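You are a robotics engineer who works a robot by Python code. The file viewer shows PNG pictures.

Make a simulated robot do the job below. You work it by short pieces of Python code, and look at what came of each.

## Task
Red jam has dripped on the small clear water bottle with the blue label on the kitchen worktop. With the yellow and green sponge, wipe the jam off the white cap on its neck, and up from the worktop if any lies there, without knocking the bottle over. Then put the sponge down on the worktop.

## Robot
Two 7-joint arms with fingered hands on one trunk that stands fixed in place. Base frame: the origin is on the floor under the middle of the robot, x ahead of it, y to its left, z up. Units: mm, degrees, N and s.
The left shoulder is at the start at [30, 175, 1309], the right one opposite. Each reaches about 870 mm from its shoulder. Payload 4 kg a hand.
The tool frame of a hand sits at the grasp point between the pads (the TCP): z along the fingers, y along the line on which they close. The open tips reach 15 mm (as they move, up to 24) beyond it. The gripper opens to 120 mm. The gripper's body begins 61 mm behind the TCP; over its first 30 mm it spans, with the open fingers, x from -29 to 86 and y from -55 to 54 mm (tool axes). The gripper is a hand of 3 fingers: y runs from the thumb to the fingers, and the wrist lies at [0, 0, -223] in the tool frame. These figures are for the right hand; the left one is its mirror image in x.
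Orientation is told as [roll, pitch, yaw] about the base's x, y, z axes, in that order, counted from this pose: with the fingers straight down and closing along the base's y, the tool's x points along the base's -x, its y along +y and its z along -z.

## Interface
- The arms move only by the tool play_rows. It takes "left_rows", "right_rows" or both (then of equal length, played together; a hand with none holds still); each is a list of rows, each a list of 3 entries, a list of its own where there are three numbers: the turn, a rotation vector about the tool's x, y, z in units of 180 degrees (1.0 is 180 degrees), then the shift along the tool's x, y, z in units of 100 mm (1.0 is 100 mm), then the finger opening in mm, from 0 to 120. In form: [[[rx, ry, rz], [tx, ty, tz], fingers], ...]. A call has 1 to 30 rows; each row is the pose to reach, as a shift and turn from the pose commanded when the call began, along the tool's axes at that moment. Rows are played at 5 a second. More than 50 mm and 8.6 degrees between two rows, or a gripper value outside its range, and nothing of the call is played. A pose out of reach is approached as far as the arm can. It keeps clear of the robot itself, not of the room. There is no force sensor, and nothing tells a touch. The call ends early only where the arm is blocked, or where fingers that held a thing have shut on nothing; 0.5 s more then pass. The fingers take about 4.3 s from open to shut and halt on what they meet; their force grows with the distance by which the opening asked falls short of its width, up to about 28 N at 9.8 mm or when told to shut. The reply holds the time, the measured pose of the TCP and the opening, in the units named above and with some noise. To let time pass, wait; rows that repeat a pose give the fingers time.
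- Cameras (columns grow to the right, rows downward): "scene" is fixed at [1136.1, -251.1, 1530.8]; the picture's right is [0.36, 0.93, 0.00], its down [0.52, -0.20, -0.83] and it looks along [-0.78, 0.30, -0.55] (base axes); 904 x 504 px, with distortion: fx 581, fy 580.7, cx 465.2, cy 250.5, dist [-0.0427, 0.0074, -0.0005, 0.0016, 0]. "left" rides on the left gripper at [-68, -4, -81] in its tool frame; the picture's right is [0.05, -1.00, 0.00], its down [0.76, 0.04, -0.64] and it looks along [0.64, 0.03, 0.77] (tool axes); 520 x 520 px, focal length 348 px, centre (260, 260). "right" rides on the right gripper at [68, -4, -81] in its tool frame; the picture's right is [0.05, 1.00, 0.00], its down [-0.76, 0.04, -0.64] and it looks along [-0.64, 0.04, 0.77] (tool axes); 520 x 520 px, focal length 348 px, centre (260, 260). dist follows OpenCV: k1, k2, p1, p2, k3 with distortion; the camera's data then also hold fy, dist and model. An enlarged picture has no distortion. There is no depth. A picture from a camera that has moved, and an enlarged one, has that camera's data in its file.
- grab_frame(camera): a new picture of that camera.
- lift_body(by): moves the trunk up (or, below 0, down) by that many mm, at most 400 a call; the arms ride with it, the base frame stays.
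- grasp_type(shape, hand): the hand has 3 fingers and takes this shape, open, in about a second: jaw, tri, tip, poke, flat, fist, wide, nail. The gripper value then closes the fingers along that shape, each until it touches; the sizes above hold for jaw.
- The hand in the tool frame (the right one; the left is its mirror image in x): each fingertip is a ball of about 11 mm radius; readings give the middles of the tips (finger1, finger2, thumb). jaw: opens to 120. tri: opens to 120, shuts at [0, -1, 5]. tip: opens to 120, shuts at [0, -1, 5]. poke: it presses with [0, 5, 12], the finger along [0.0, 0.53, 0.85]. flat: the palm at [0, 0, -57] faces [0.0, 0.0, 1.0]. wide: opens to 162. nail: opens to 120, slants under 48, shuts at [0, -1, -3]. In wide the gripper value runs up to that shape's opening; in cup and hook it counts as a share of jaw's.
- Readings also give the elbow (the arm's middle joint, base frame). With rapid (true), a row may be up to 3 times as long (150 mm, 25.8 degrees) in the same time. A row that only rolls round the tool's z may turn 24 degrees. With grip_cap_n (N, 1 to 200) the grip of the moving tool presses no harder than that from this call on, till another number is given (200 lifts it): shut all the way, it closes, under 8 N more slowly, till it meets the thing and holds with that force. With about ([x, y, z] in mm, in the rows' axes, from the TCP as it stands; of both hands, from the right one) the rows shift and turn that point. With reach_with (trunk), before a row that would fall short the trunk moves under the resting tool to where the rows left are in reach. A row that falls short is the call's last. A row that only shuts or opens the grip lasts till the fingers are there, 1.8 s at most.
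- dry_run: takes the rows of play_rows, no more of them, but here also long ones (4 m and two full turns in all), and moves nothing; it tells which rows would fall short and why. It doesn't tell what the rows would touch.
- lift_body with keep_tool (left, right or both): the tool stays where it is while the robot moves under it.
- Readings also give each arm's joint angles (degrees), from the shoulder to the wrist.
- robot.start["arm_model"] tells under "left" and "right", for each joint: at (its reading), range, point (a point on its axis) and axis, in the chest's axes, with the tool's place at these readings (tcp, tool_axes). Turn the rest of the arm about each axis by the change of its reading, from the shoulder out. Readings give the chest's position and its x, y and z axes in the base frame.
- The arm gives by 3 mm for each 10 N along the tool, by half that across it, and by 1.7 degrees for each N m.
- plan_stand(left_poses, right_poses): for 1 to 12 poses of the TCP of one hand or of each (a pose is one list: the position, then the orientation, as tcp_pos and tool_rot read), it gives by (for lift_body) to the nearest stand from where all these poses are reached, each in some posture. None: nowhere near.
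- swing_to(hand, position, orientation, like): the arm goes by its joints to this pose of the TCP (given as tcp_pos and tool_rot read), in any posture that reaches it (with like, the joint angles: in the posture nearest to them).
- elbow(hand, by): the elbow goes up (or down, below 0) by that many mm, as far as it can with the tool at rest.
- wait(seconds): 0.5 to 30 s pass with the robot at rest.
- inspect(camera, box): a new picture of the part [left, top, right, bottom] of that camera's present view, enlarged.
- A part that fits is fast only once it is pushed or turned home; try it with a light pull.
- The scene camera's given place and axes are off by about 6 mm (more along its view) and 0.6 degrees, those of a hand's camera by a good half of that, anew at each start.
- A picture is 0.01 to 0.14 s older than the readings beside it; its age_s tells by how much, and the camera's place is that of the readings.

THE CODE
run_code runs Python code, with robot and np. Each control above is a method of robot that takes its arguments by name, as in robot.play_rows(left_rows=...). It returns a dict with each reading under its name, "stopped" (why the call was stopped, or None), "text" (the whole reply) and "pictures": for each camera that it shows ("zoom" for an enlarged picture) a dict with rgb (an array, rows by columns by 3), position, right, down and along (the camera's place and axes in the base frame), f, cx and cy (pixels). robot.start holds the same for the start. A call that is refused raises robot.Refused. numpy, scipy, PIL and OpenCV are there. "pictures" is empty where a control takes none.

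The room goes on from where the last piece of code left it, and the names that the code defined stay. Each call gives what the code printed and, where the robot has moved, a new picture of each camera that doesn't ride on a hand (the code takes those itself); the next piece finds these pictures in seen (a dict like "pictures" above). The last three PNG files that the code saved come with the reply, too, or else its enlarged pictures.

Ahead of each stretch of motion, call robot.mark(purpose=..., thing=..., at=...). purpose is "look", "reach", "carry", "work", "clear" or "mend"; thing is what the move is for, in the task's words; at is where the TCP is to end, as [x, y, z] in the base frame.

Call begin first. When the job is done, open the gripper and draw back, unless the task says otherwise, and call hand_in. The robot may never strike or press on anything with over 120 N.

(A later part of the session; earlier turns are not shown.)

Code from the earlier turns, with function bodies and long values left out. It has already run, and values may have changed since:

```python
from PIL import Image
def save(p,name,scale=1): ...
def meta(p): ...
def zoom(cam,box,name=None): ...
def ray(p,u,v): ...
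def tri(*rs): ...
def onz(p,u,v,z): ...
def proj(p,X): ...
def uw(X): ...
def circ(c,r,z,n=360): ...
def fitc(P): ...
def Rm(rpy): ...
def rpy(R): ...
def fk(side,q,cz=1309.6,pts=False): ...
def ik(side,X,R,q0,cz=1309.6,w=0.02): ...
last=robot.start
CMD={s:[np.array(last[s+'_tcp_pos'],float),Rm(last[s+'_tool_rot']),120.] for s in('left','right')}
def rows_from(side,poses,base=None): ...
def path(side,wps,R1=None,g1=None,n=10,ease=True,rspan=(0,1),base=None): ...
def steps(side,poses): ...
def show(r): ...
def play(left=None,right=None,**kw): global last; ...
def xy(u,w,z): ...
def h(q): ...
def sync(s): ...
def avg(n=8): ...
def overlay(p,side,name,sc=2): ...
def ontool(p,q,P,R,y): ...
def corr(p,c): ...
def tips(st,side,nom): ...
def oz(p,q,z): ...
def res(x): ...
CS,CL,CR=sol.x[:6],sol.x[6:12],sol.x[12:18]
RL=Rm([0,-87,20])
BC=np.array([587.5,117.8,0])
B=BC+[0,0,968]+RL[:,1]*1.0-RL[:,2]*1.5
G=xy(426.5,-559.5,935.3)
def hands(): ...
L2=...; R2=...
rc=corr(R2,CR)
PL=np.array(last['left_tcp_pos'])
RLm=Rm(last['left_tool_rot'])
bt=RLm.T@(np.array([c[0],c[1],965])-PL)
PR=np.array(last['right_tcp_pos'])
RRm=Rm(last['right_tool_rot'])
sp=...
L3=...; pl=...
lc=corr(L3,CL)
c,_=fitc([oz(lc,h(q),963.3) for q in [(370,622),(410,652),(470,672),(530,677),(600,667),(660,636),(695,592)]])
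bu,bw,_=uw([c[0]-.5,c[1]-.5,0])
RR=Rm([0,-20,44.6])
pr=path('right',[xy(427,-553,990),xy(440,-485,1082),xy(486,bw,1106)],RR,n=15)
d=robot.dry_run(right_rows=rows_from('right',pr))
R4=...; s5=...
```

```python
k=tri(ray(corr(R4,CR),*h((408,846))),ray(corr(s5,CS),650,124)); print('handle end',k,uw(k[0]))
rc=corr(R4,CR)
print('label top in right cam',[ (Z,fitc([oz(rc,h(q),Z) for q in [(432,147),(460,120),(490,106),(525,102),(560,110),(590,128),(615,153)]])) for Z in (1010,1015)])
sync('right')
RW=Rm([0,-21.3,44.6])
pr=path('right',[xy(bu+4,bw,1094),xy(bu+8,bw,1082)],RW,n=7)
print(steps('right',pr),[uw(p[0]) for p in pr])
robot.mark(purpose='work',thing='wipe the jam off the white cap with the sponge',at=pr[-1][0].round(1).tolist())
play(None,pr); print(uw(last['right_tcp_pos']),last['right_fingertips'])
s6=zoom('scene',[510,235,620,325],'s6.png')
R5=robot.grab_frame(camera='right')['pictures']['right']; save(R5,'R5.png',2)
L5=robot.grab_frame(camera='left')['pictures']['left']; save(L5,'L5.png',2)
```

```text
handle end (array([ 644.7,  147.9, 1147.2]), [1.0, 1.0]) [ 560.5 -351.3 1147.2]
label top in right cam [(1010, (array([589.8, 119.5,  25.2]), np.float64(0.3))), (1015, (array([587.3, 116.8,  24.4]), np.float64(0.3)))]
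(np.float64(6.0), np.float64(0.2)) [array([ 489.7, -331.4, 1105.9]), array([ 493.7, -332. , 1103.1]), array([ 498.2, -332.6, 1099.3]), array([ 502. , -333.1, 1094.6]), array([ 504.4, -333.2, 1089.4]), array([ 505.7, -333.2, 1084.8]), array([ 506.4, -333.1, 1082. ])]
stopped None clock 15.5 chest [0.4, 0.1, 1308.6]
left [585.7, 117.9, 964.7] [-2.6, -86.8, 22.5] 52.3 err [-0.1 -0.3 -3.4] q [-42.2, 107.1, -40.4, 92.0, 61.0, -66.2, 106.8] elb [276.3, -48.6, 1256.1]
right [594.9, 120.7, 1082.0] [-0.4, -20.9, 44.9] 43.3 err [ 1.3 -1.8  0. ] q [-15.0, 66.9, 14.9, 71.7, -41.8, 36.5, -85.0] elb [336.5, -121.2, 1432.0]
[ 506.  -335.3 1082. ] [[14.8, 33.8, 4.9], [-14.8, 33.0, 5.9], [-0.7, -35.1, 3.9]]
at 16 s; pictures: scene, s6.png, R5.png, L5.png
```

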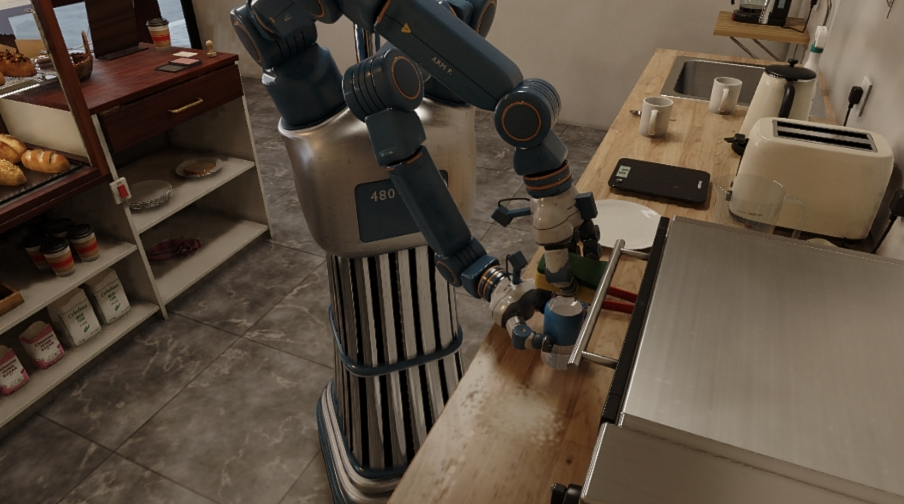

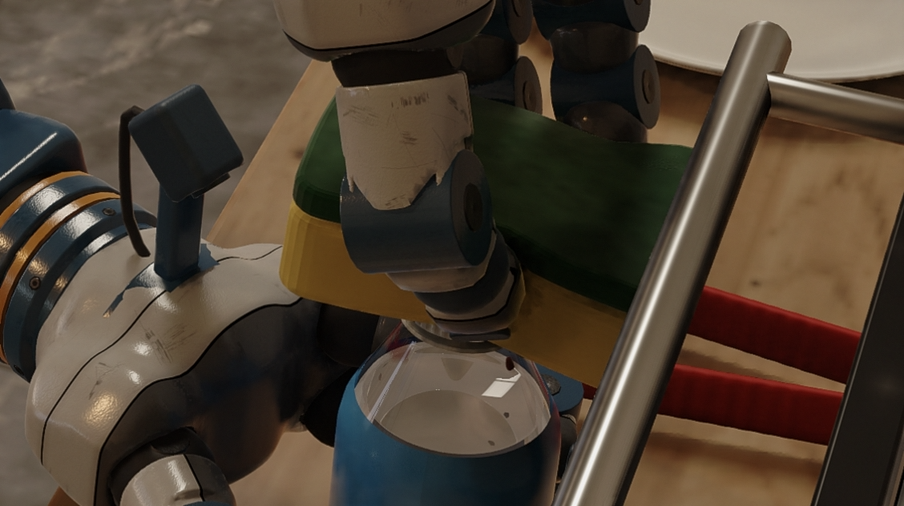

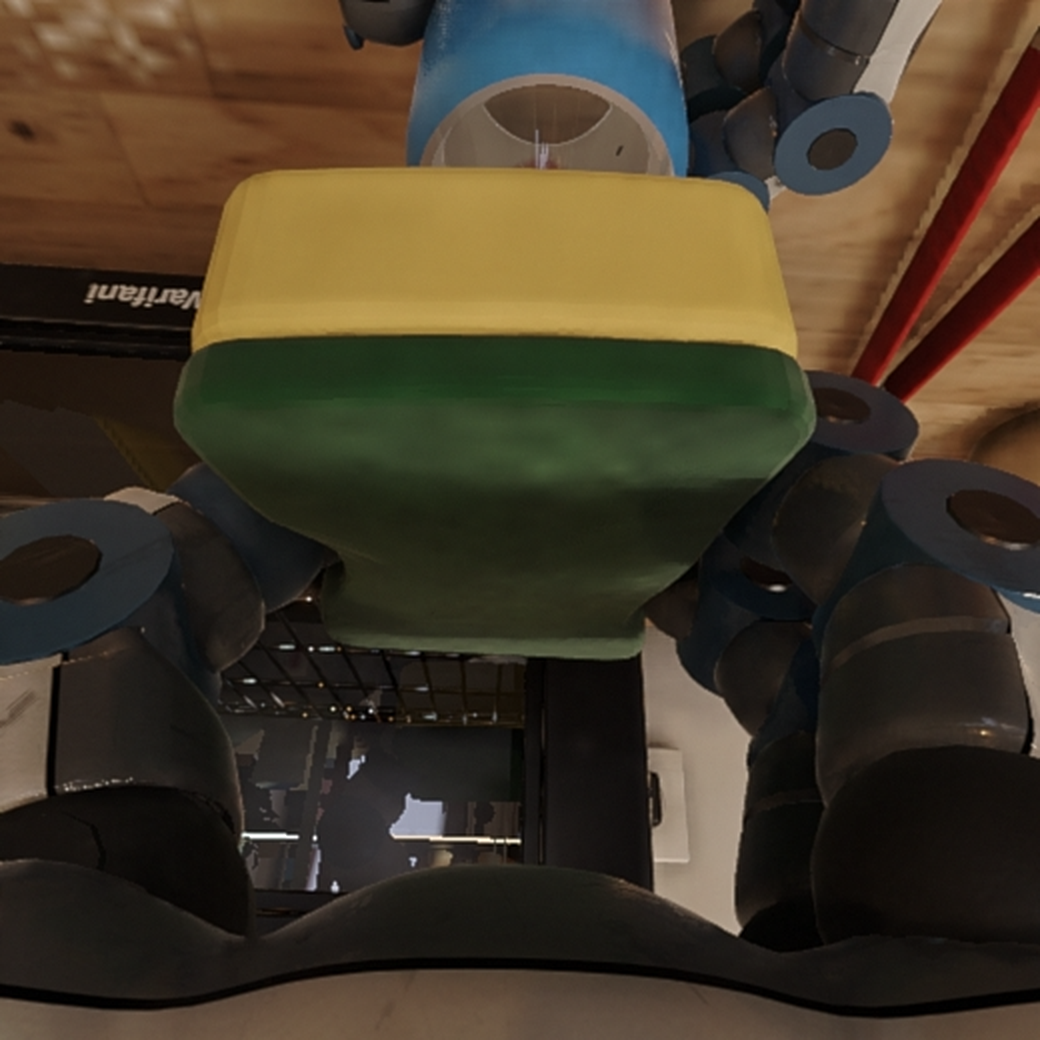

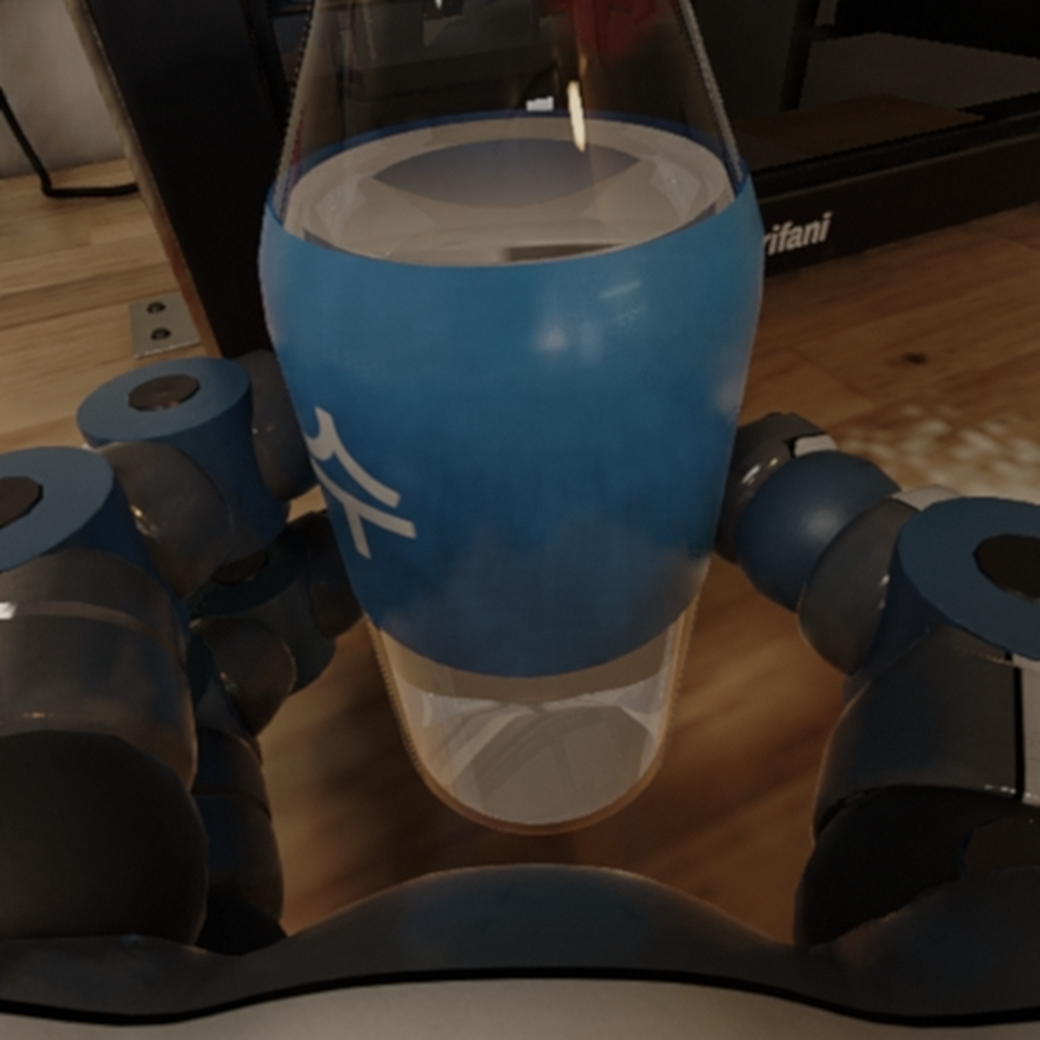

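```python
def strokes(pts,n=4,R=None):
    out=[];b=CMD['right']
    for p in pts:
        out+=path('right',[p],R,n=n,base=b); b=out[-1]
    return out
pr=strokes([xy(bu-15,bw+1.5,1081.3),xy(bu+13,bw+1.5,1081.3),xy(bu-15,bw+1.5,1081.3)])
robot.mark(purpose='work',thing='wipe the jam off the white cap with the sponge',at=pr[-1][0].round(1).tolist())
play(None,pr); print(uw(last['right_tcp_pos']),last['right_fingertips'])
s6=zoom('scene',[510,235,620,325],'s6.png')
R5=robot.grab_frame(camera='right')['pictures']['right']; save(R5,'R5.png',2)
L5=robot.grab_frame(camera='left')['pictures']['left']; save(L5,'L5.png',2)
```

```text
stopped None clock 18.5 chest [0.5, 0.1, 1308.6]
left [585.5, 117.6, 964.8] [-2.4, -86.9, 22.4] 51.4 err [-0.3 -0.6 -3.3] q [-42.2, 107.1, -40.3, 92.1, 61.1, -66.3, 106.7] elb [276.5, -47.8, 1257.1]
right [577.5, 107.5, 1081.3] [-0.5, -21.1, 44.8] 43.2 err [1.2 0.2 0. ] q [-14.7, 63.1, 13.2, 79.3, -43.0, 32.4, -82.4] elb [328.6, -134.2, 1448.3]
[ 484.4 -332.3 1081.3] [[14.8, 33.8, 4.9], [-15.5, 32.9, 6.3], [-0.7, -35.1, 3.9]]
at 19 s; pictures: scene, s6.png, R5.png, L5.png
```

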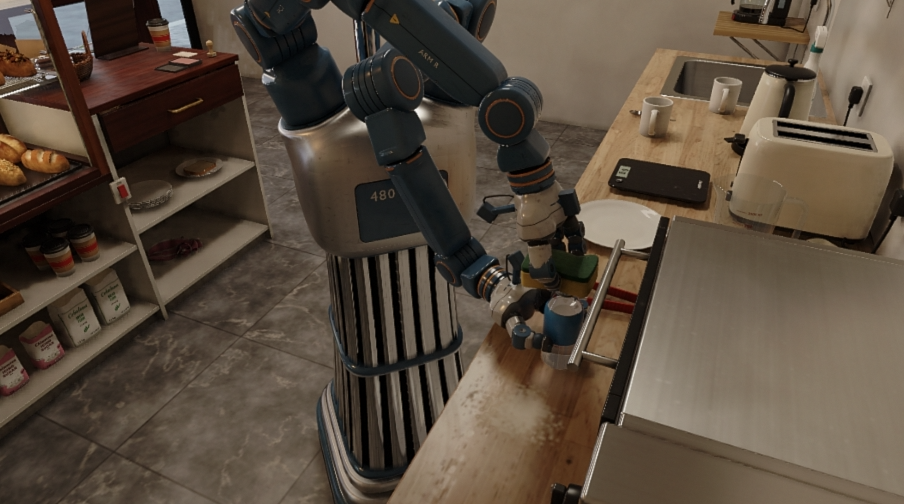

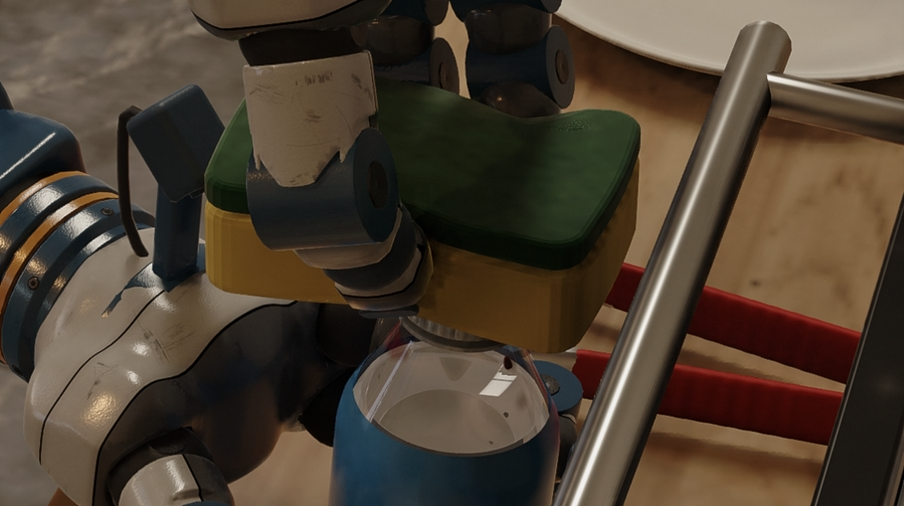

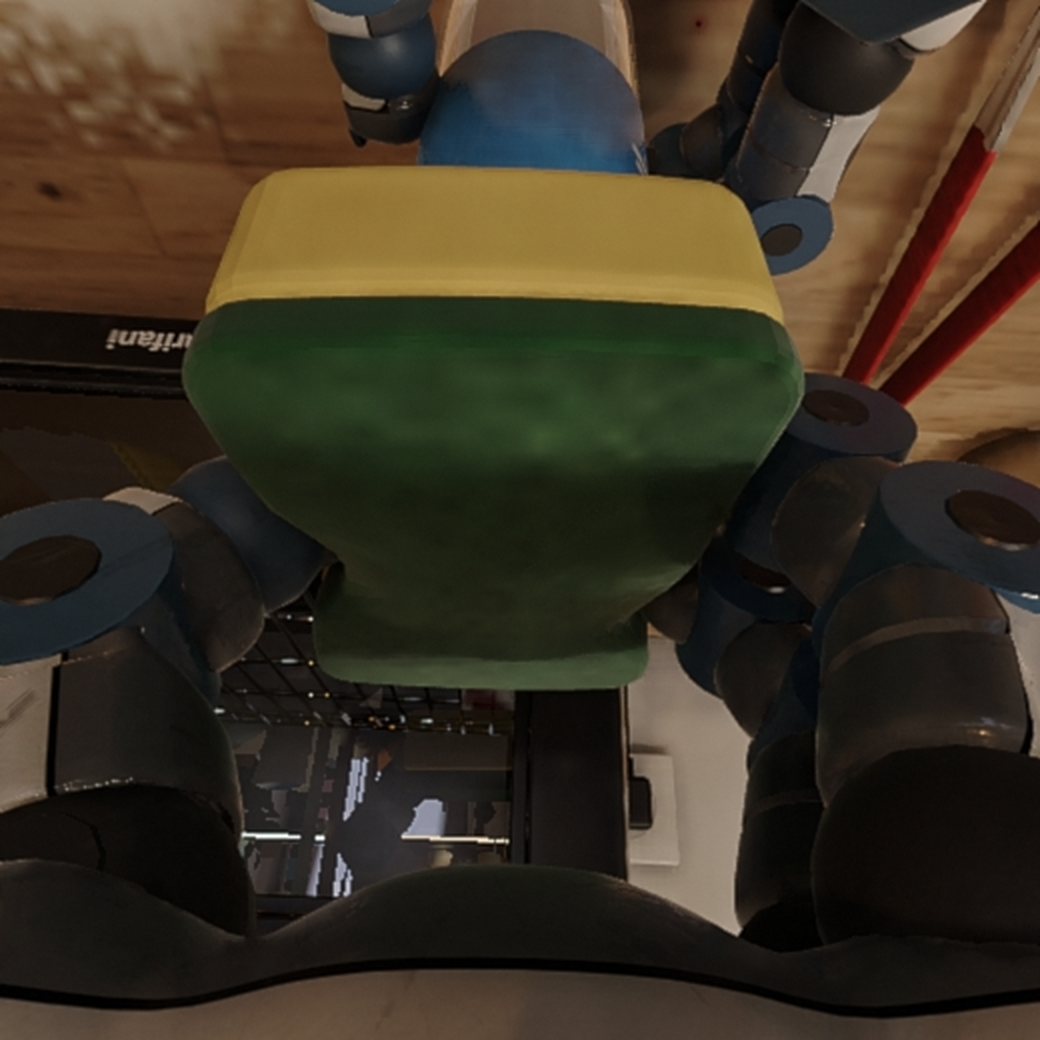

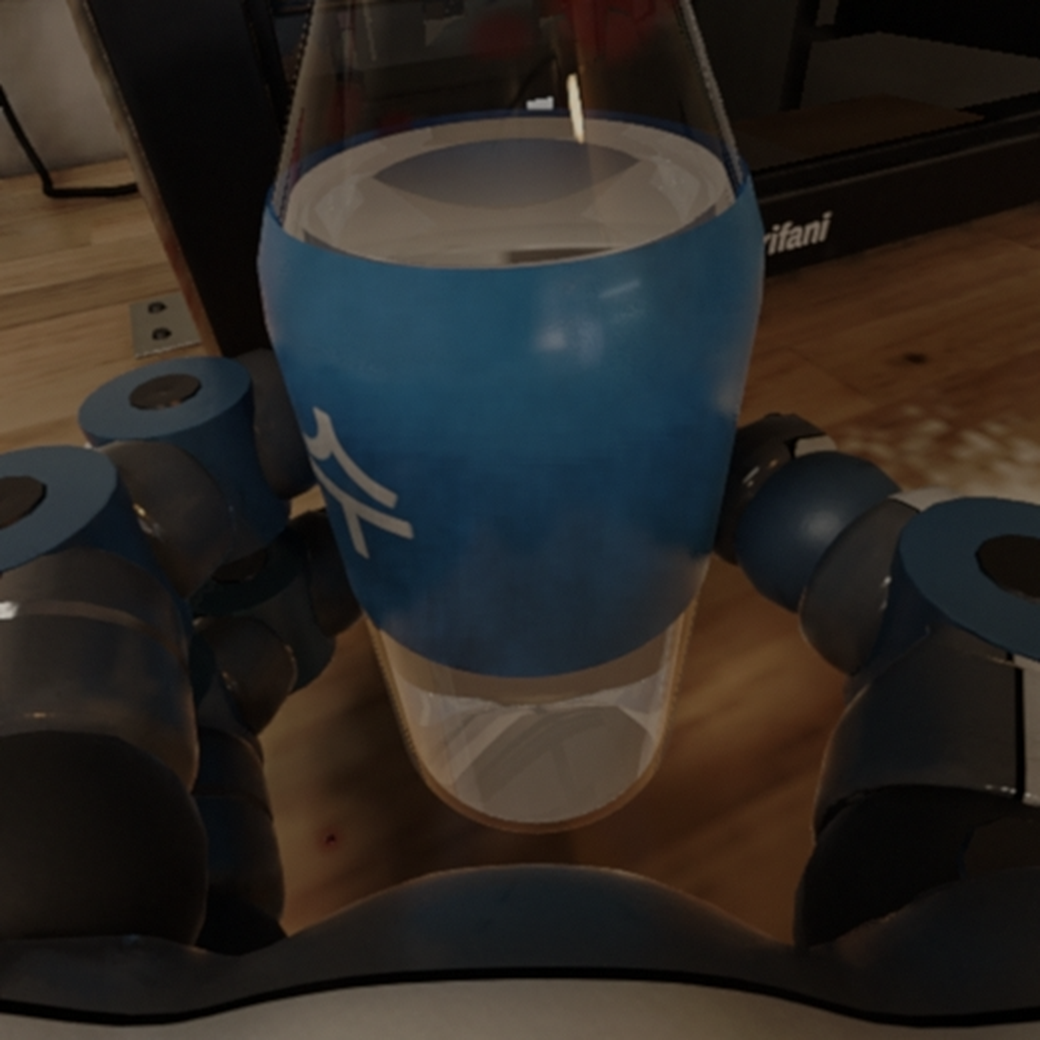

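```python
def bz(cam,box,name,sc=2,g=0.65):
    z=zoom(cam,box); im=np.clip(255*(z['rgb']/255.)**g,0,255).astype(np.uint8)
    Image.fromarray(im).resize((im.shape[1]*sc,im.shape[0]*sc),Image.LANCZOS).save(name); return z
d1=tri(ray(corr(L5,CL),*h((331,838))),ray(corr(R5,CR),*h((699,22)))); print(d1,uw(d1[0]))
a1=bz('left',[120,370,220,470],'a1.png'); a2=bz('left',[130,0,390,260],'a2.png'); a3=bz('scene',[540,270,600,320],'a3.png',1)
```

```text
(array([548.2, 140.5, 918.1]), [0.7, 0.7]) [ 487.  -288.3  918.1]
at 19 s; pictures: a1.png, a2.png, a3.png
```

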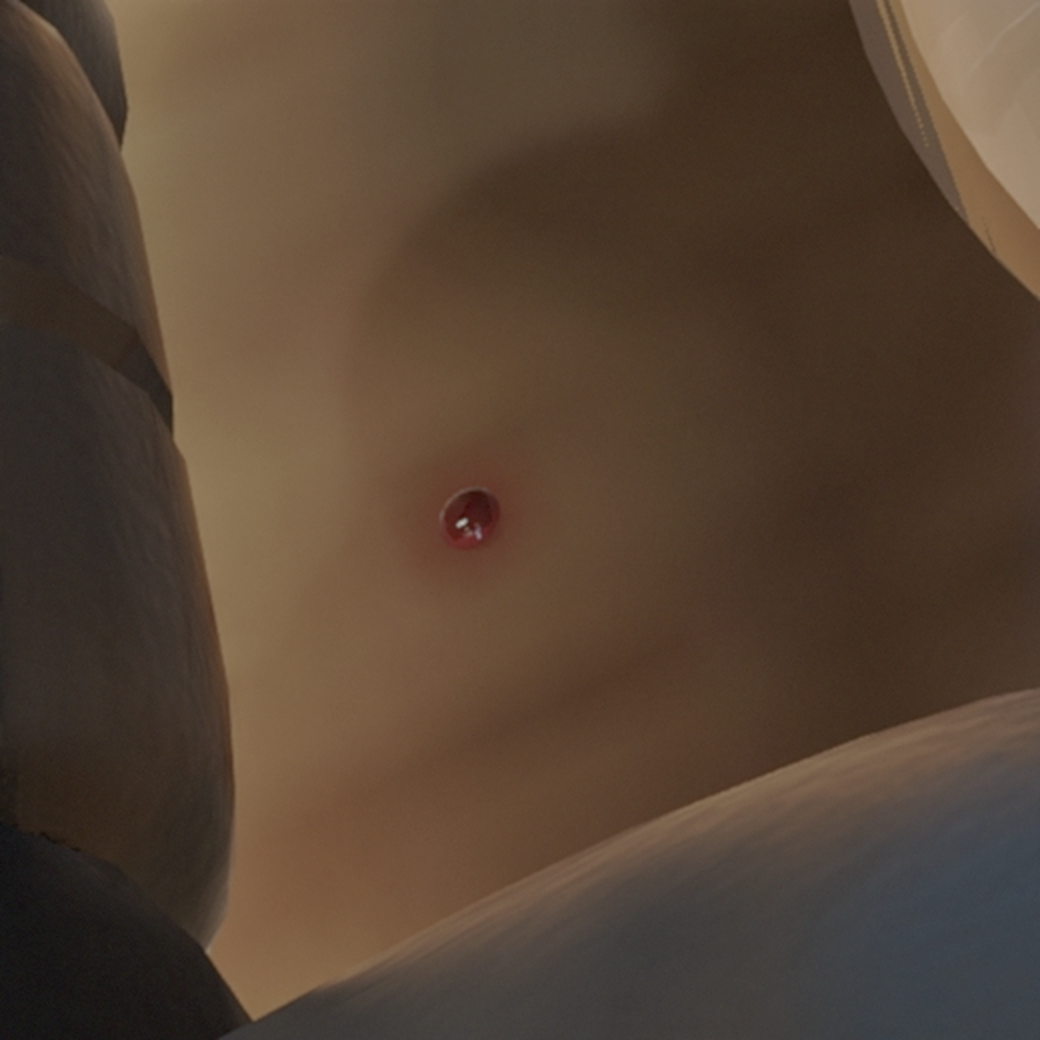

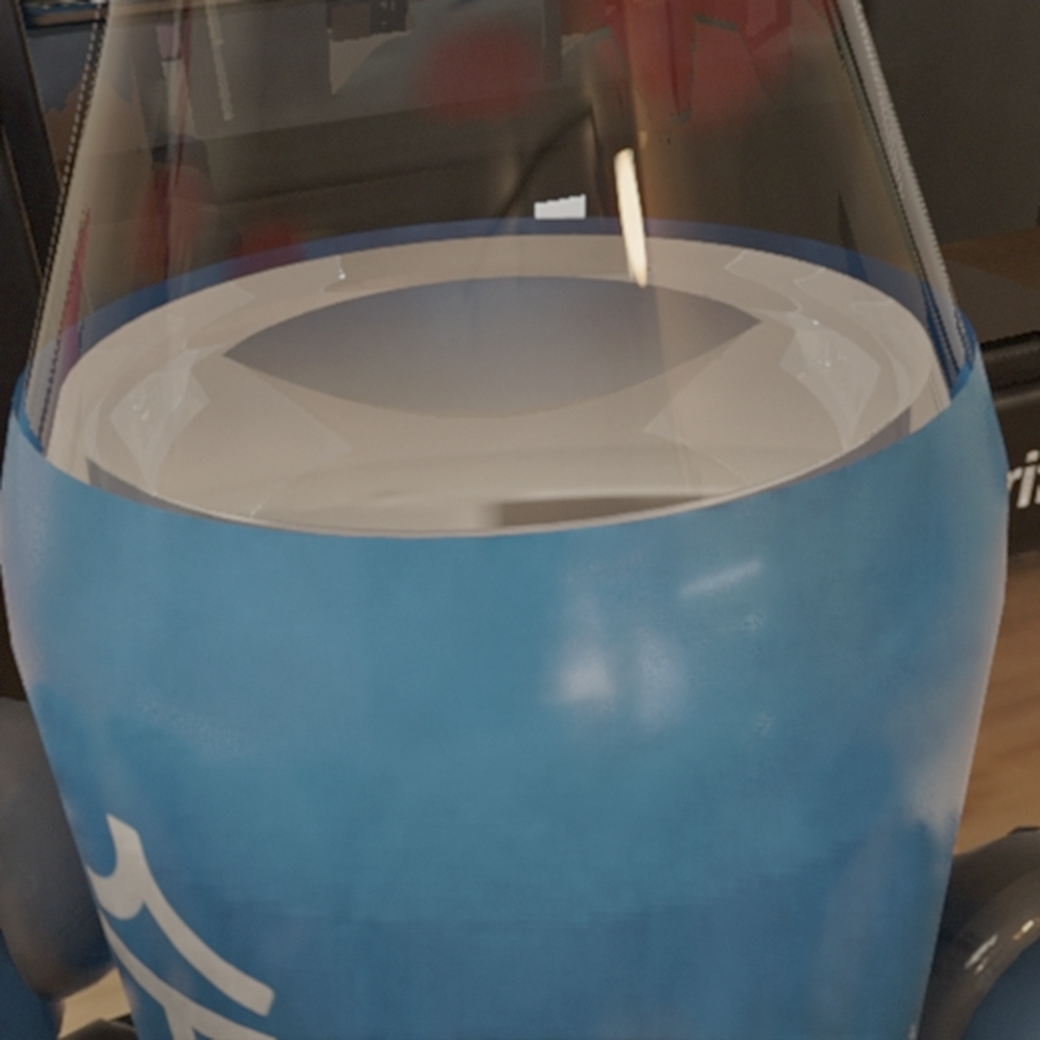

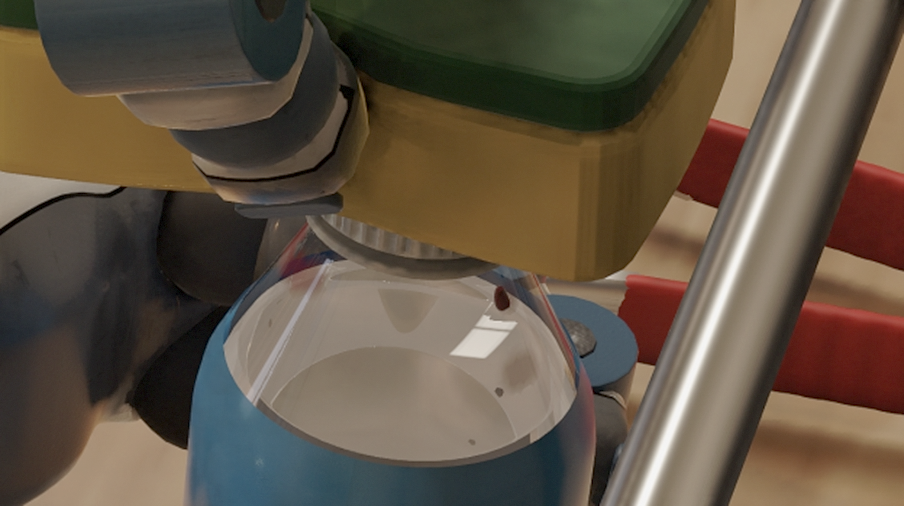

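```python
pr=path('right',[xy(bu-18,bw+3,1100),xy(bu-22,bw+12,1122)],n=5)
robot.mark(purpose='work',thing='lift the sponge off the white cap',at=pr[-1][0].round(1).tolist())
play(None,pr); print(uw(last['right_tcp_pos']))
a3=bz('scene',[545,262,595,302],'a3.png',2,0.8)
s6=zoom('scene',[500,210,640,340],'s6.png')
R6=robot.grab_frame(camera='right')['pictures']['right']; save(R6,'R6.png',2)
```

```text
stopped None clock 20.7 chest [0.6, 0.1, 1308.6]
left [585.7, 117.8, 964.7] [-2.4, -86.9, 22.4] 51.8 err [-0.1 -0.4 -3.4] q [-42.2, 107.1, -40.4, 92.1, 61.1, -66.3, 106.8] elb [276.5, -47.8, 1257.1]
right [564.1, 108.8, 1121.2] [-0.6, -20.9, 45.0] 43.2 err [ 0.2 -1.  -0.8] q [-15.8, 57.8, 14.5, 82.6, -41.8, 35.2, -81.5] elb [317.8, -139.1, 1478.9]
[ 475.8 -321.9 1121.2]
at 21 s; pictures: scene, a3.png, s6.png, R6.png
```

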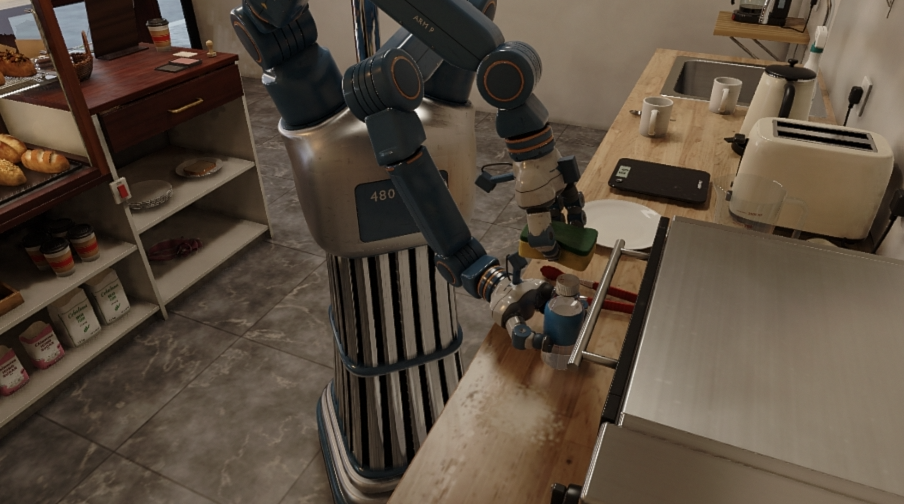

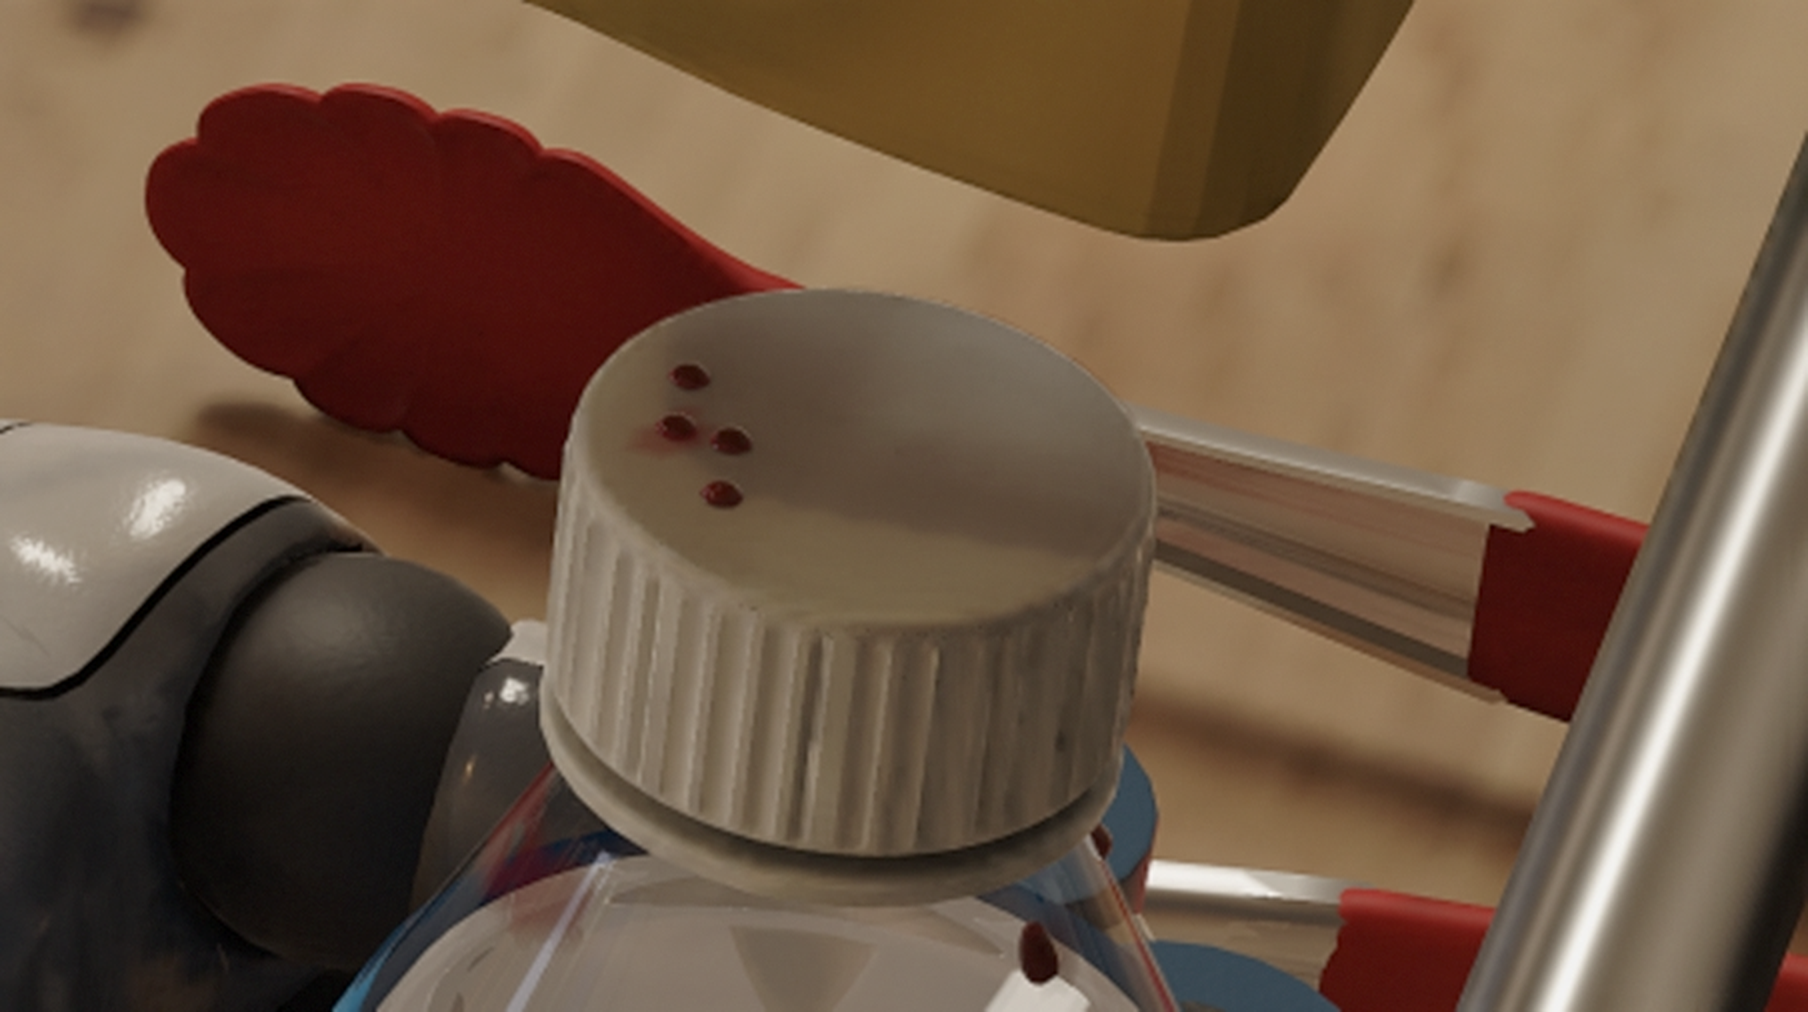

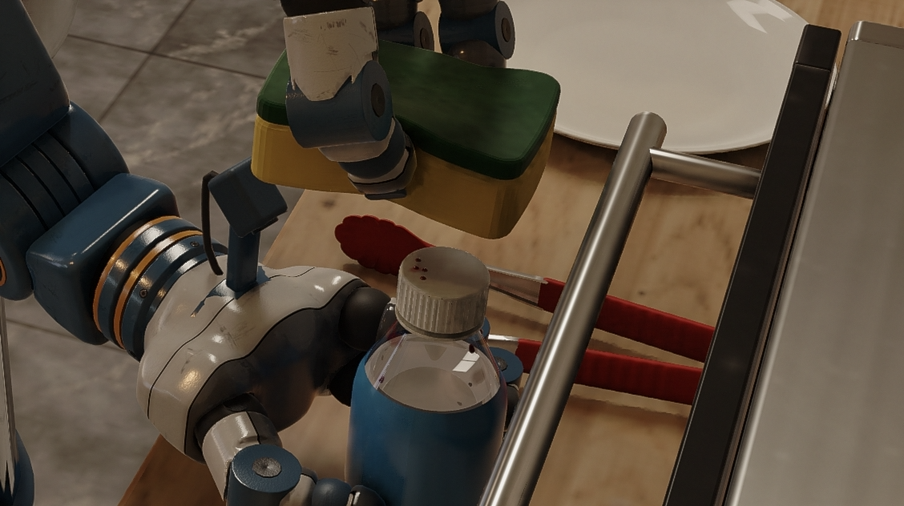

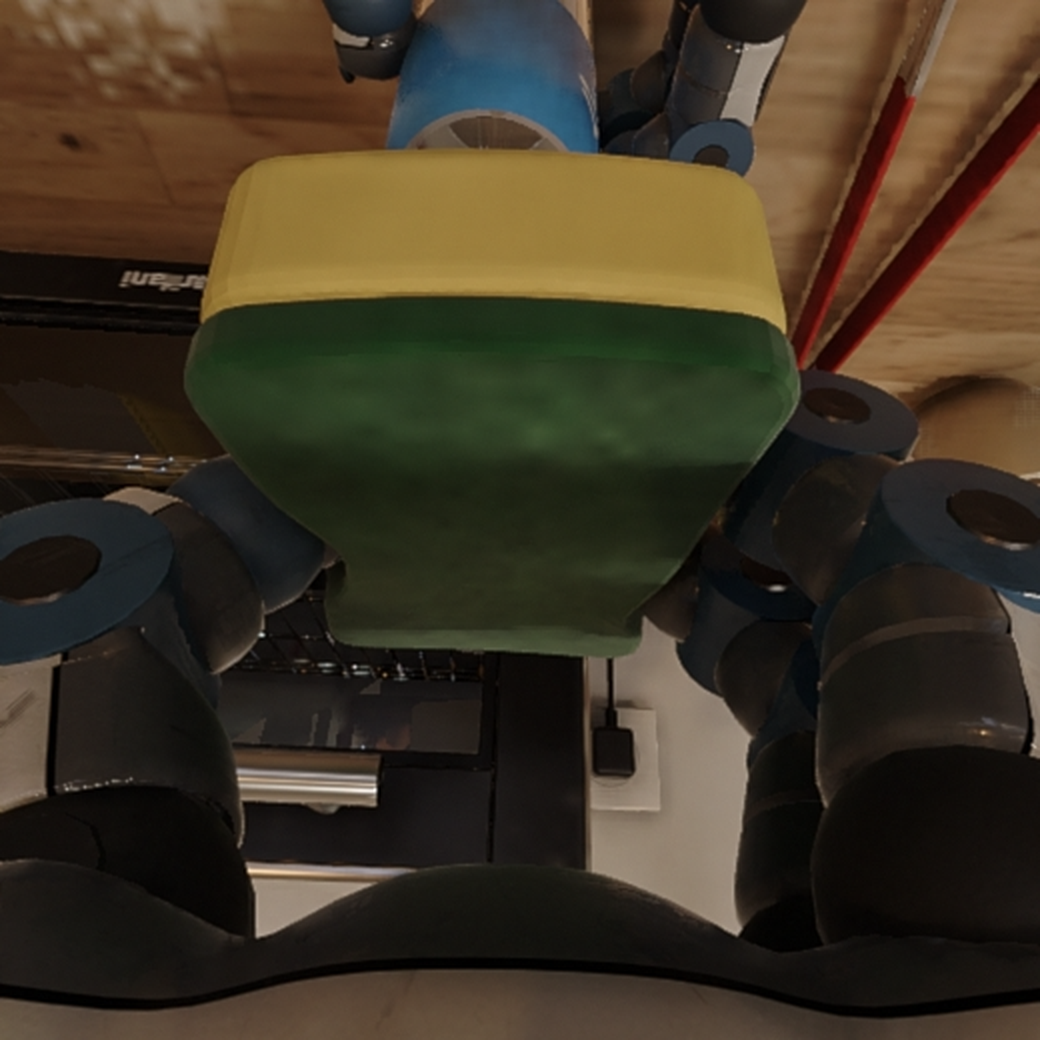

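```python
pr=path('right',[xy(bu-12,bw+4,1098),xy(bu-8,bw+1.5,1080.5)],n=6)
b=pr[-1]
for p in [xy(bu+16,bw+1.5,1080.3),xy(bu-6,bw+1.5,1080.3),xy(bu+16,bw+1.5,1080.3),xy(bu-2,bw+1.5,1080.3)]:
    pr+=path('right',[p],n=4,base=pr[-1])
pr+=path('right',[xy(bu-8,bw+3,1098),xy(bu-22,bw+12,1122)],n=6,base=pr[-1])
robot.mark(purpose='work',thing='wipe the last specks of jam off the white cap',at=pr[-1][0].round(1).tolist())
play(None,pr); print(uw(last['right_tcp_pos']))
a3=bz('scene',[545,262,595,302],'a3.png',2,0.8)
L7=bz('left',[0,0,520,520],'L7.png',2,0.7)
s7=bz('scene',[500,270,630,400],'s7.png',2,0.7)
```

```text
stopped None clock 26.5 chest [0.5, 0.2, 1308.6]
left [585.7, 118.0, 964.7] [-3.0, -86.8, 23.0] 52.7 err [-0.1 -0.2 -3.4] q [-42.2, 107.1, -40.4, 92.1, 61.0, -66.3, 106.8] elb [277.4, -50.2, 1258.5]
right [564.0, 108.7, 1121.7] [-0.6, -20.9, 45.0] 43.2 err [ 0.1 -1.1 -0.3] q [-15.8, 57.7, 14.5, 82.6, -41.8, 35.2, -81.5] elb [317.8, -139.1, 1478.9]
[ 475.7 -321.9 1121.7]
at 27 s; pictures: scene, a3.png, L7.png, s7.png
```

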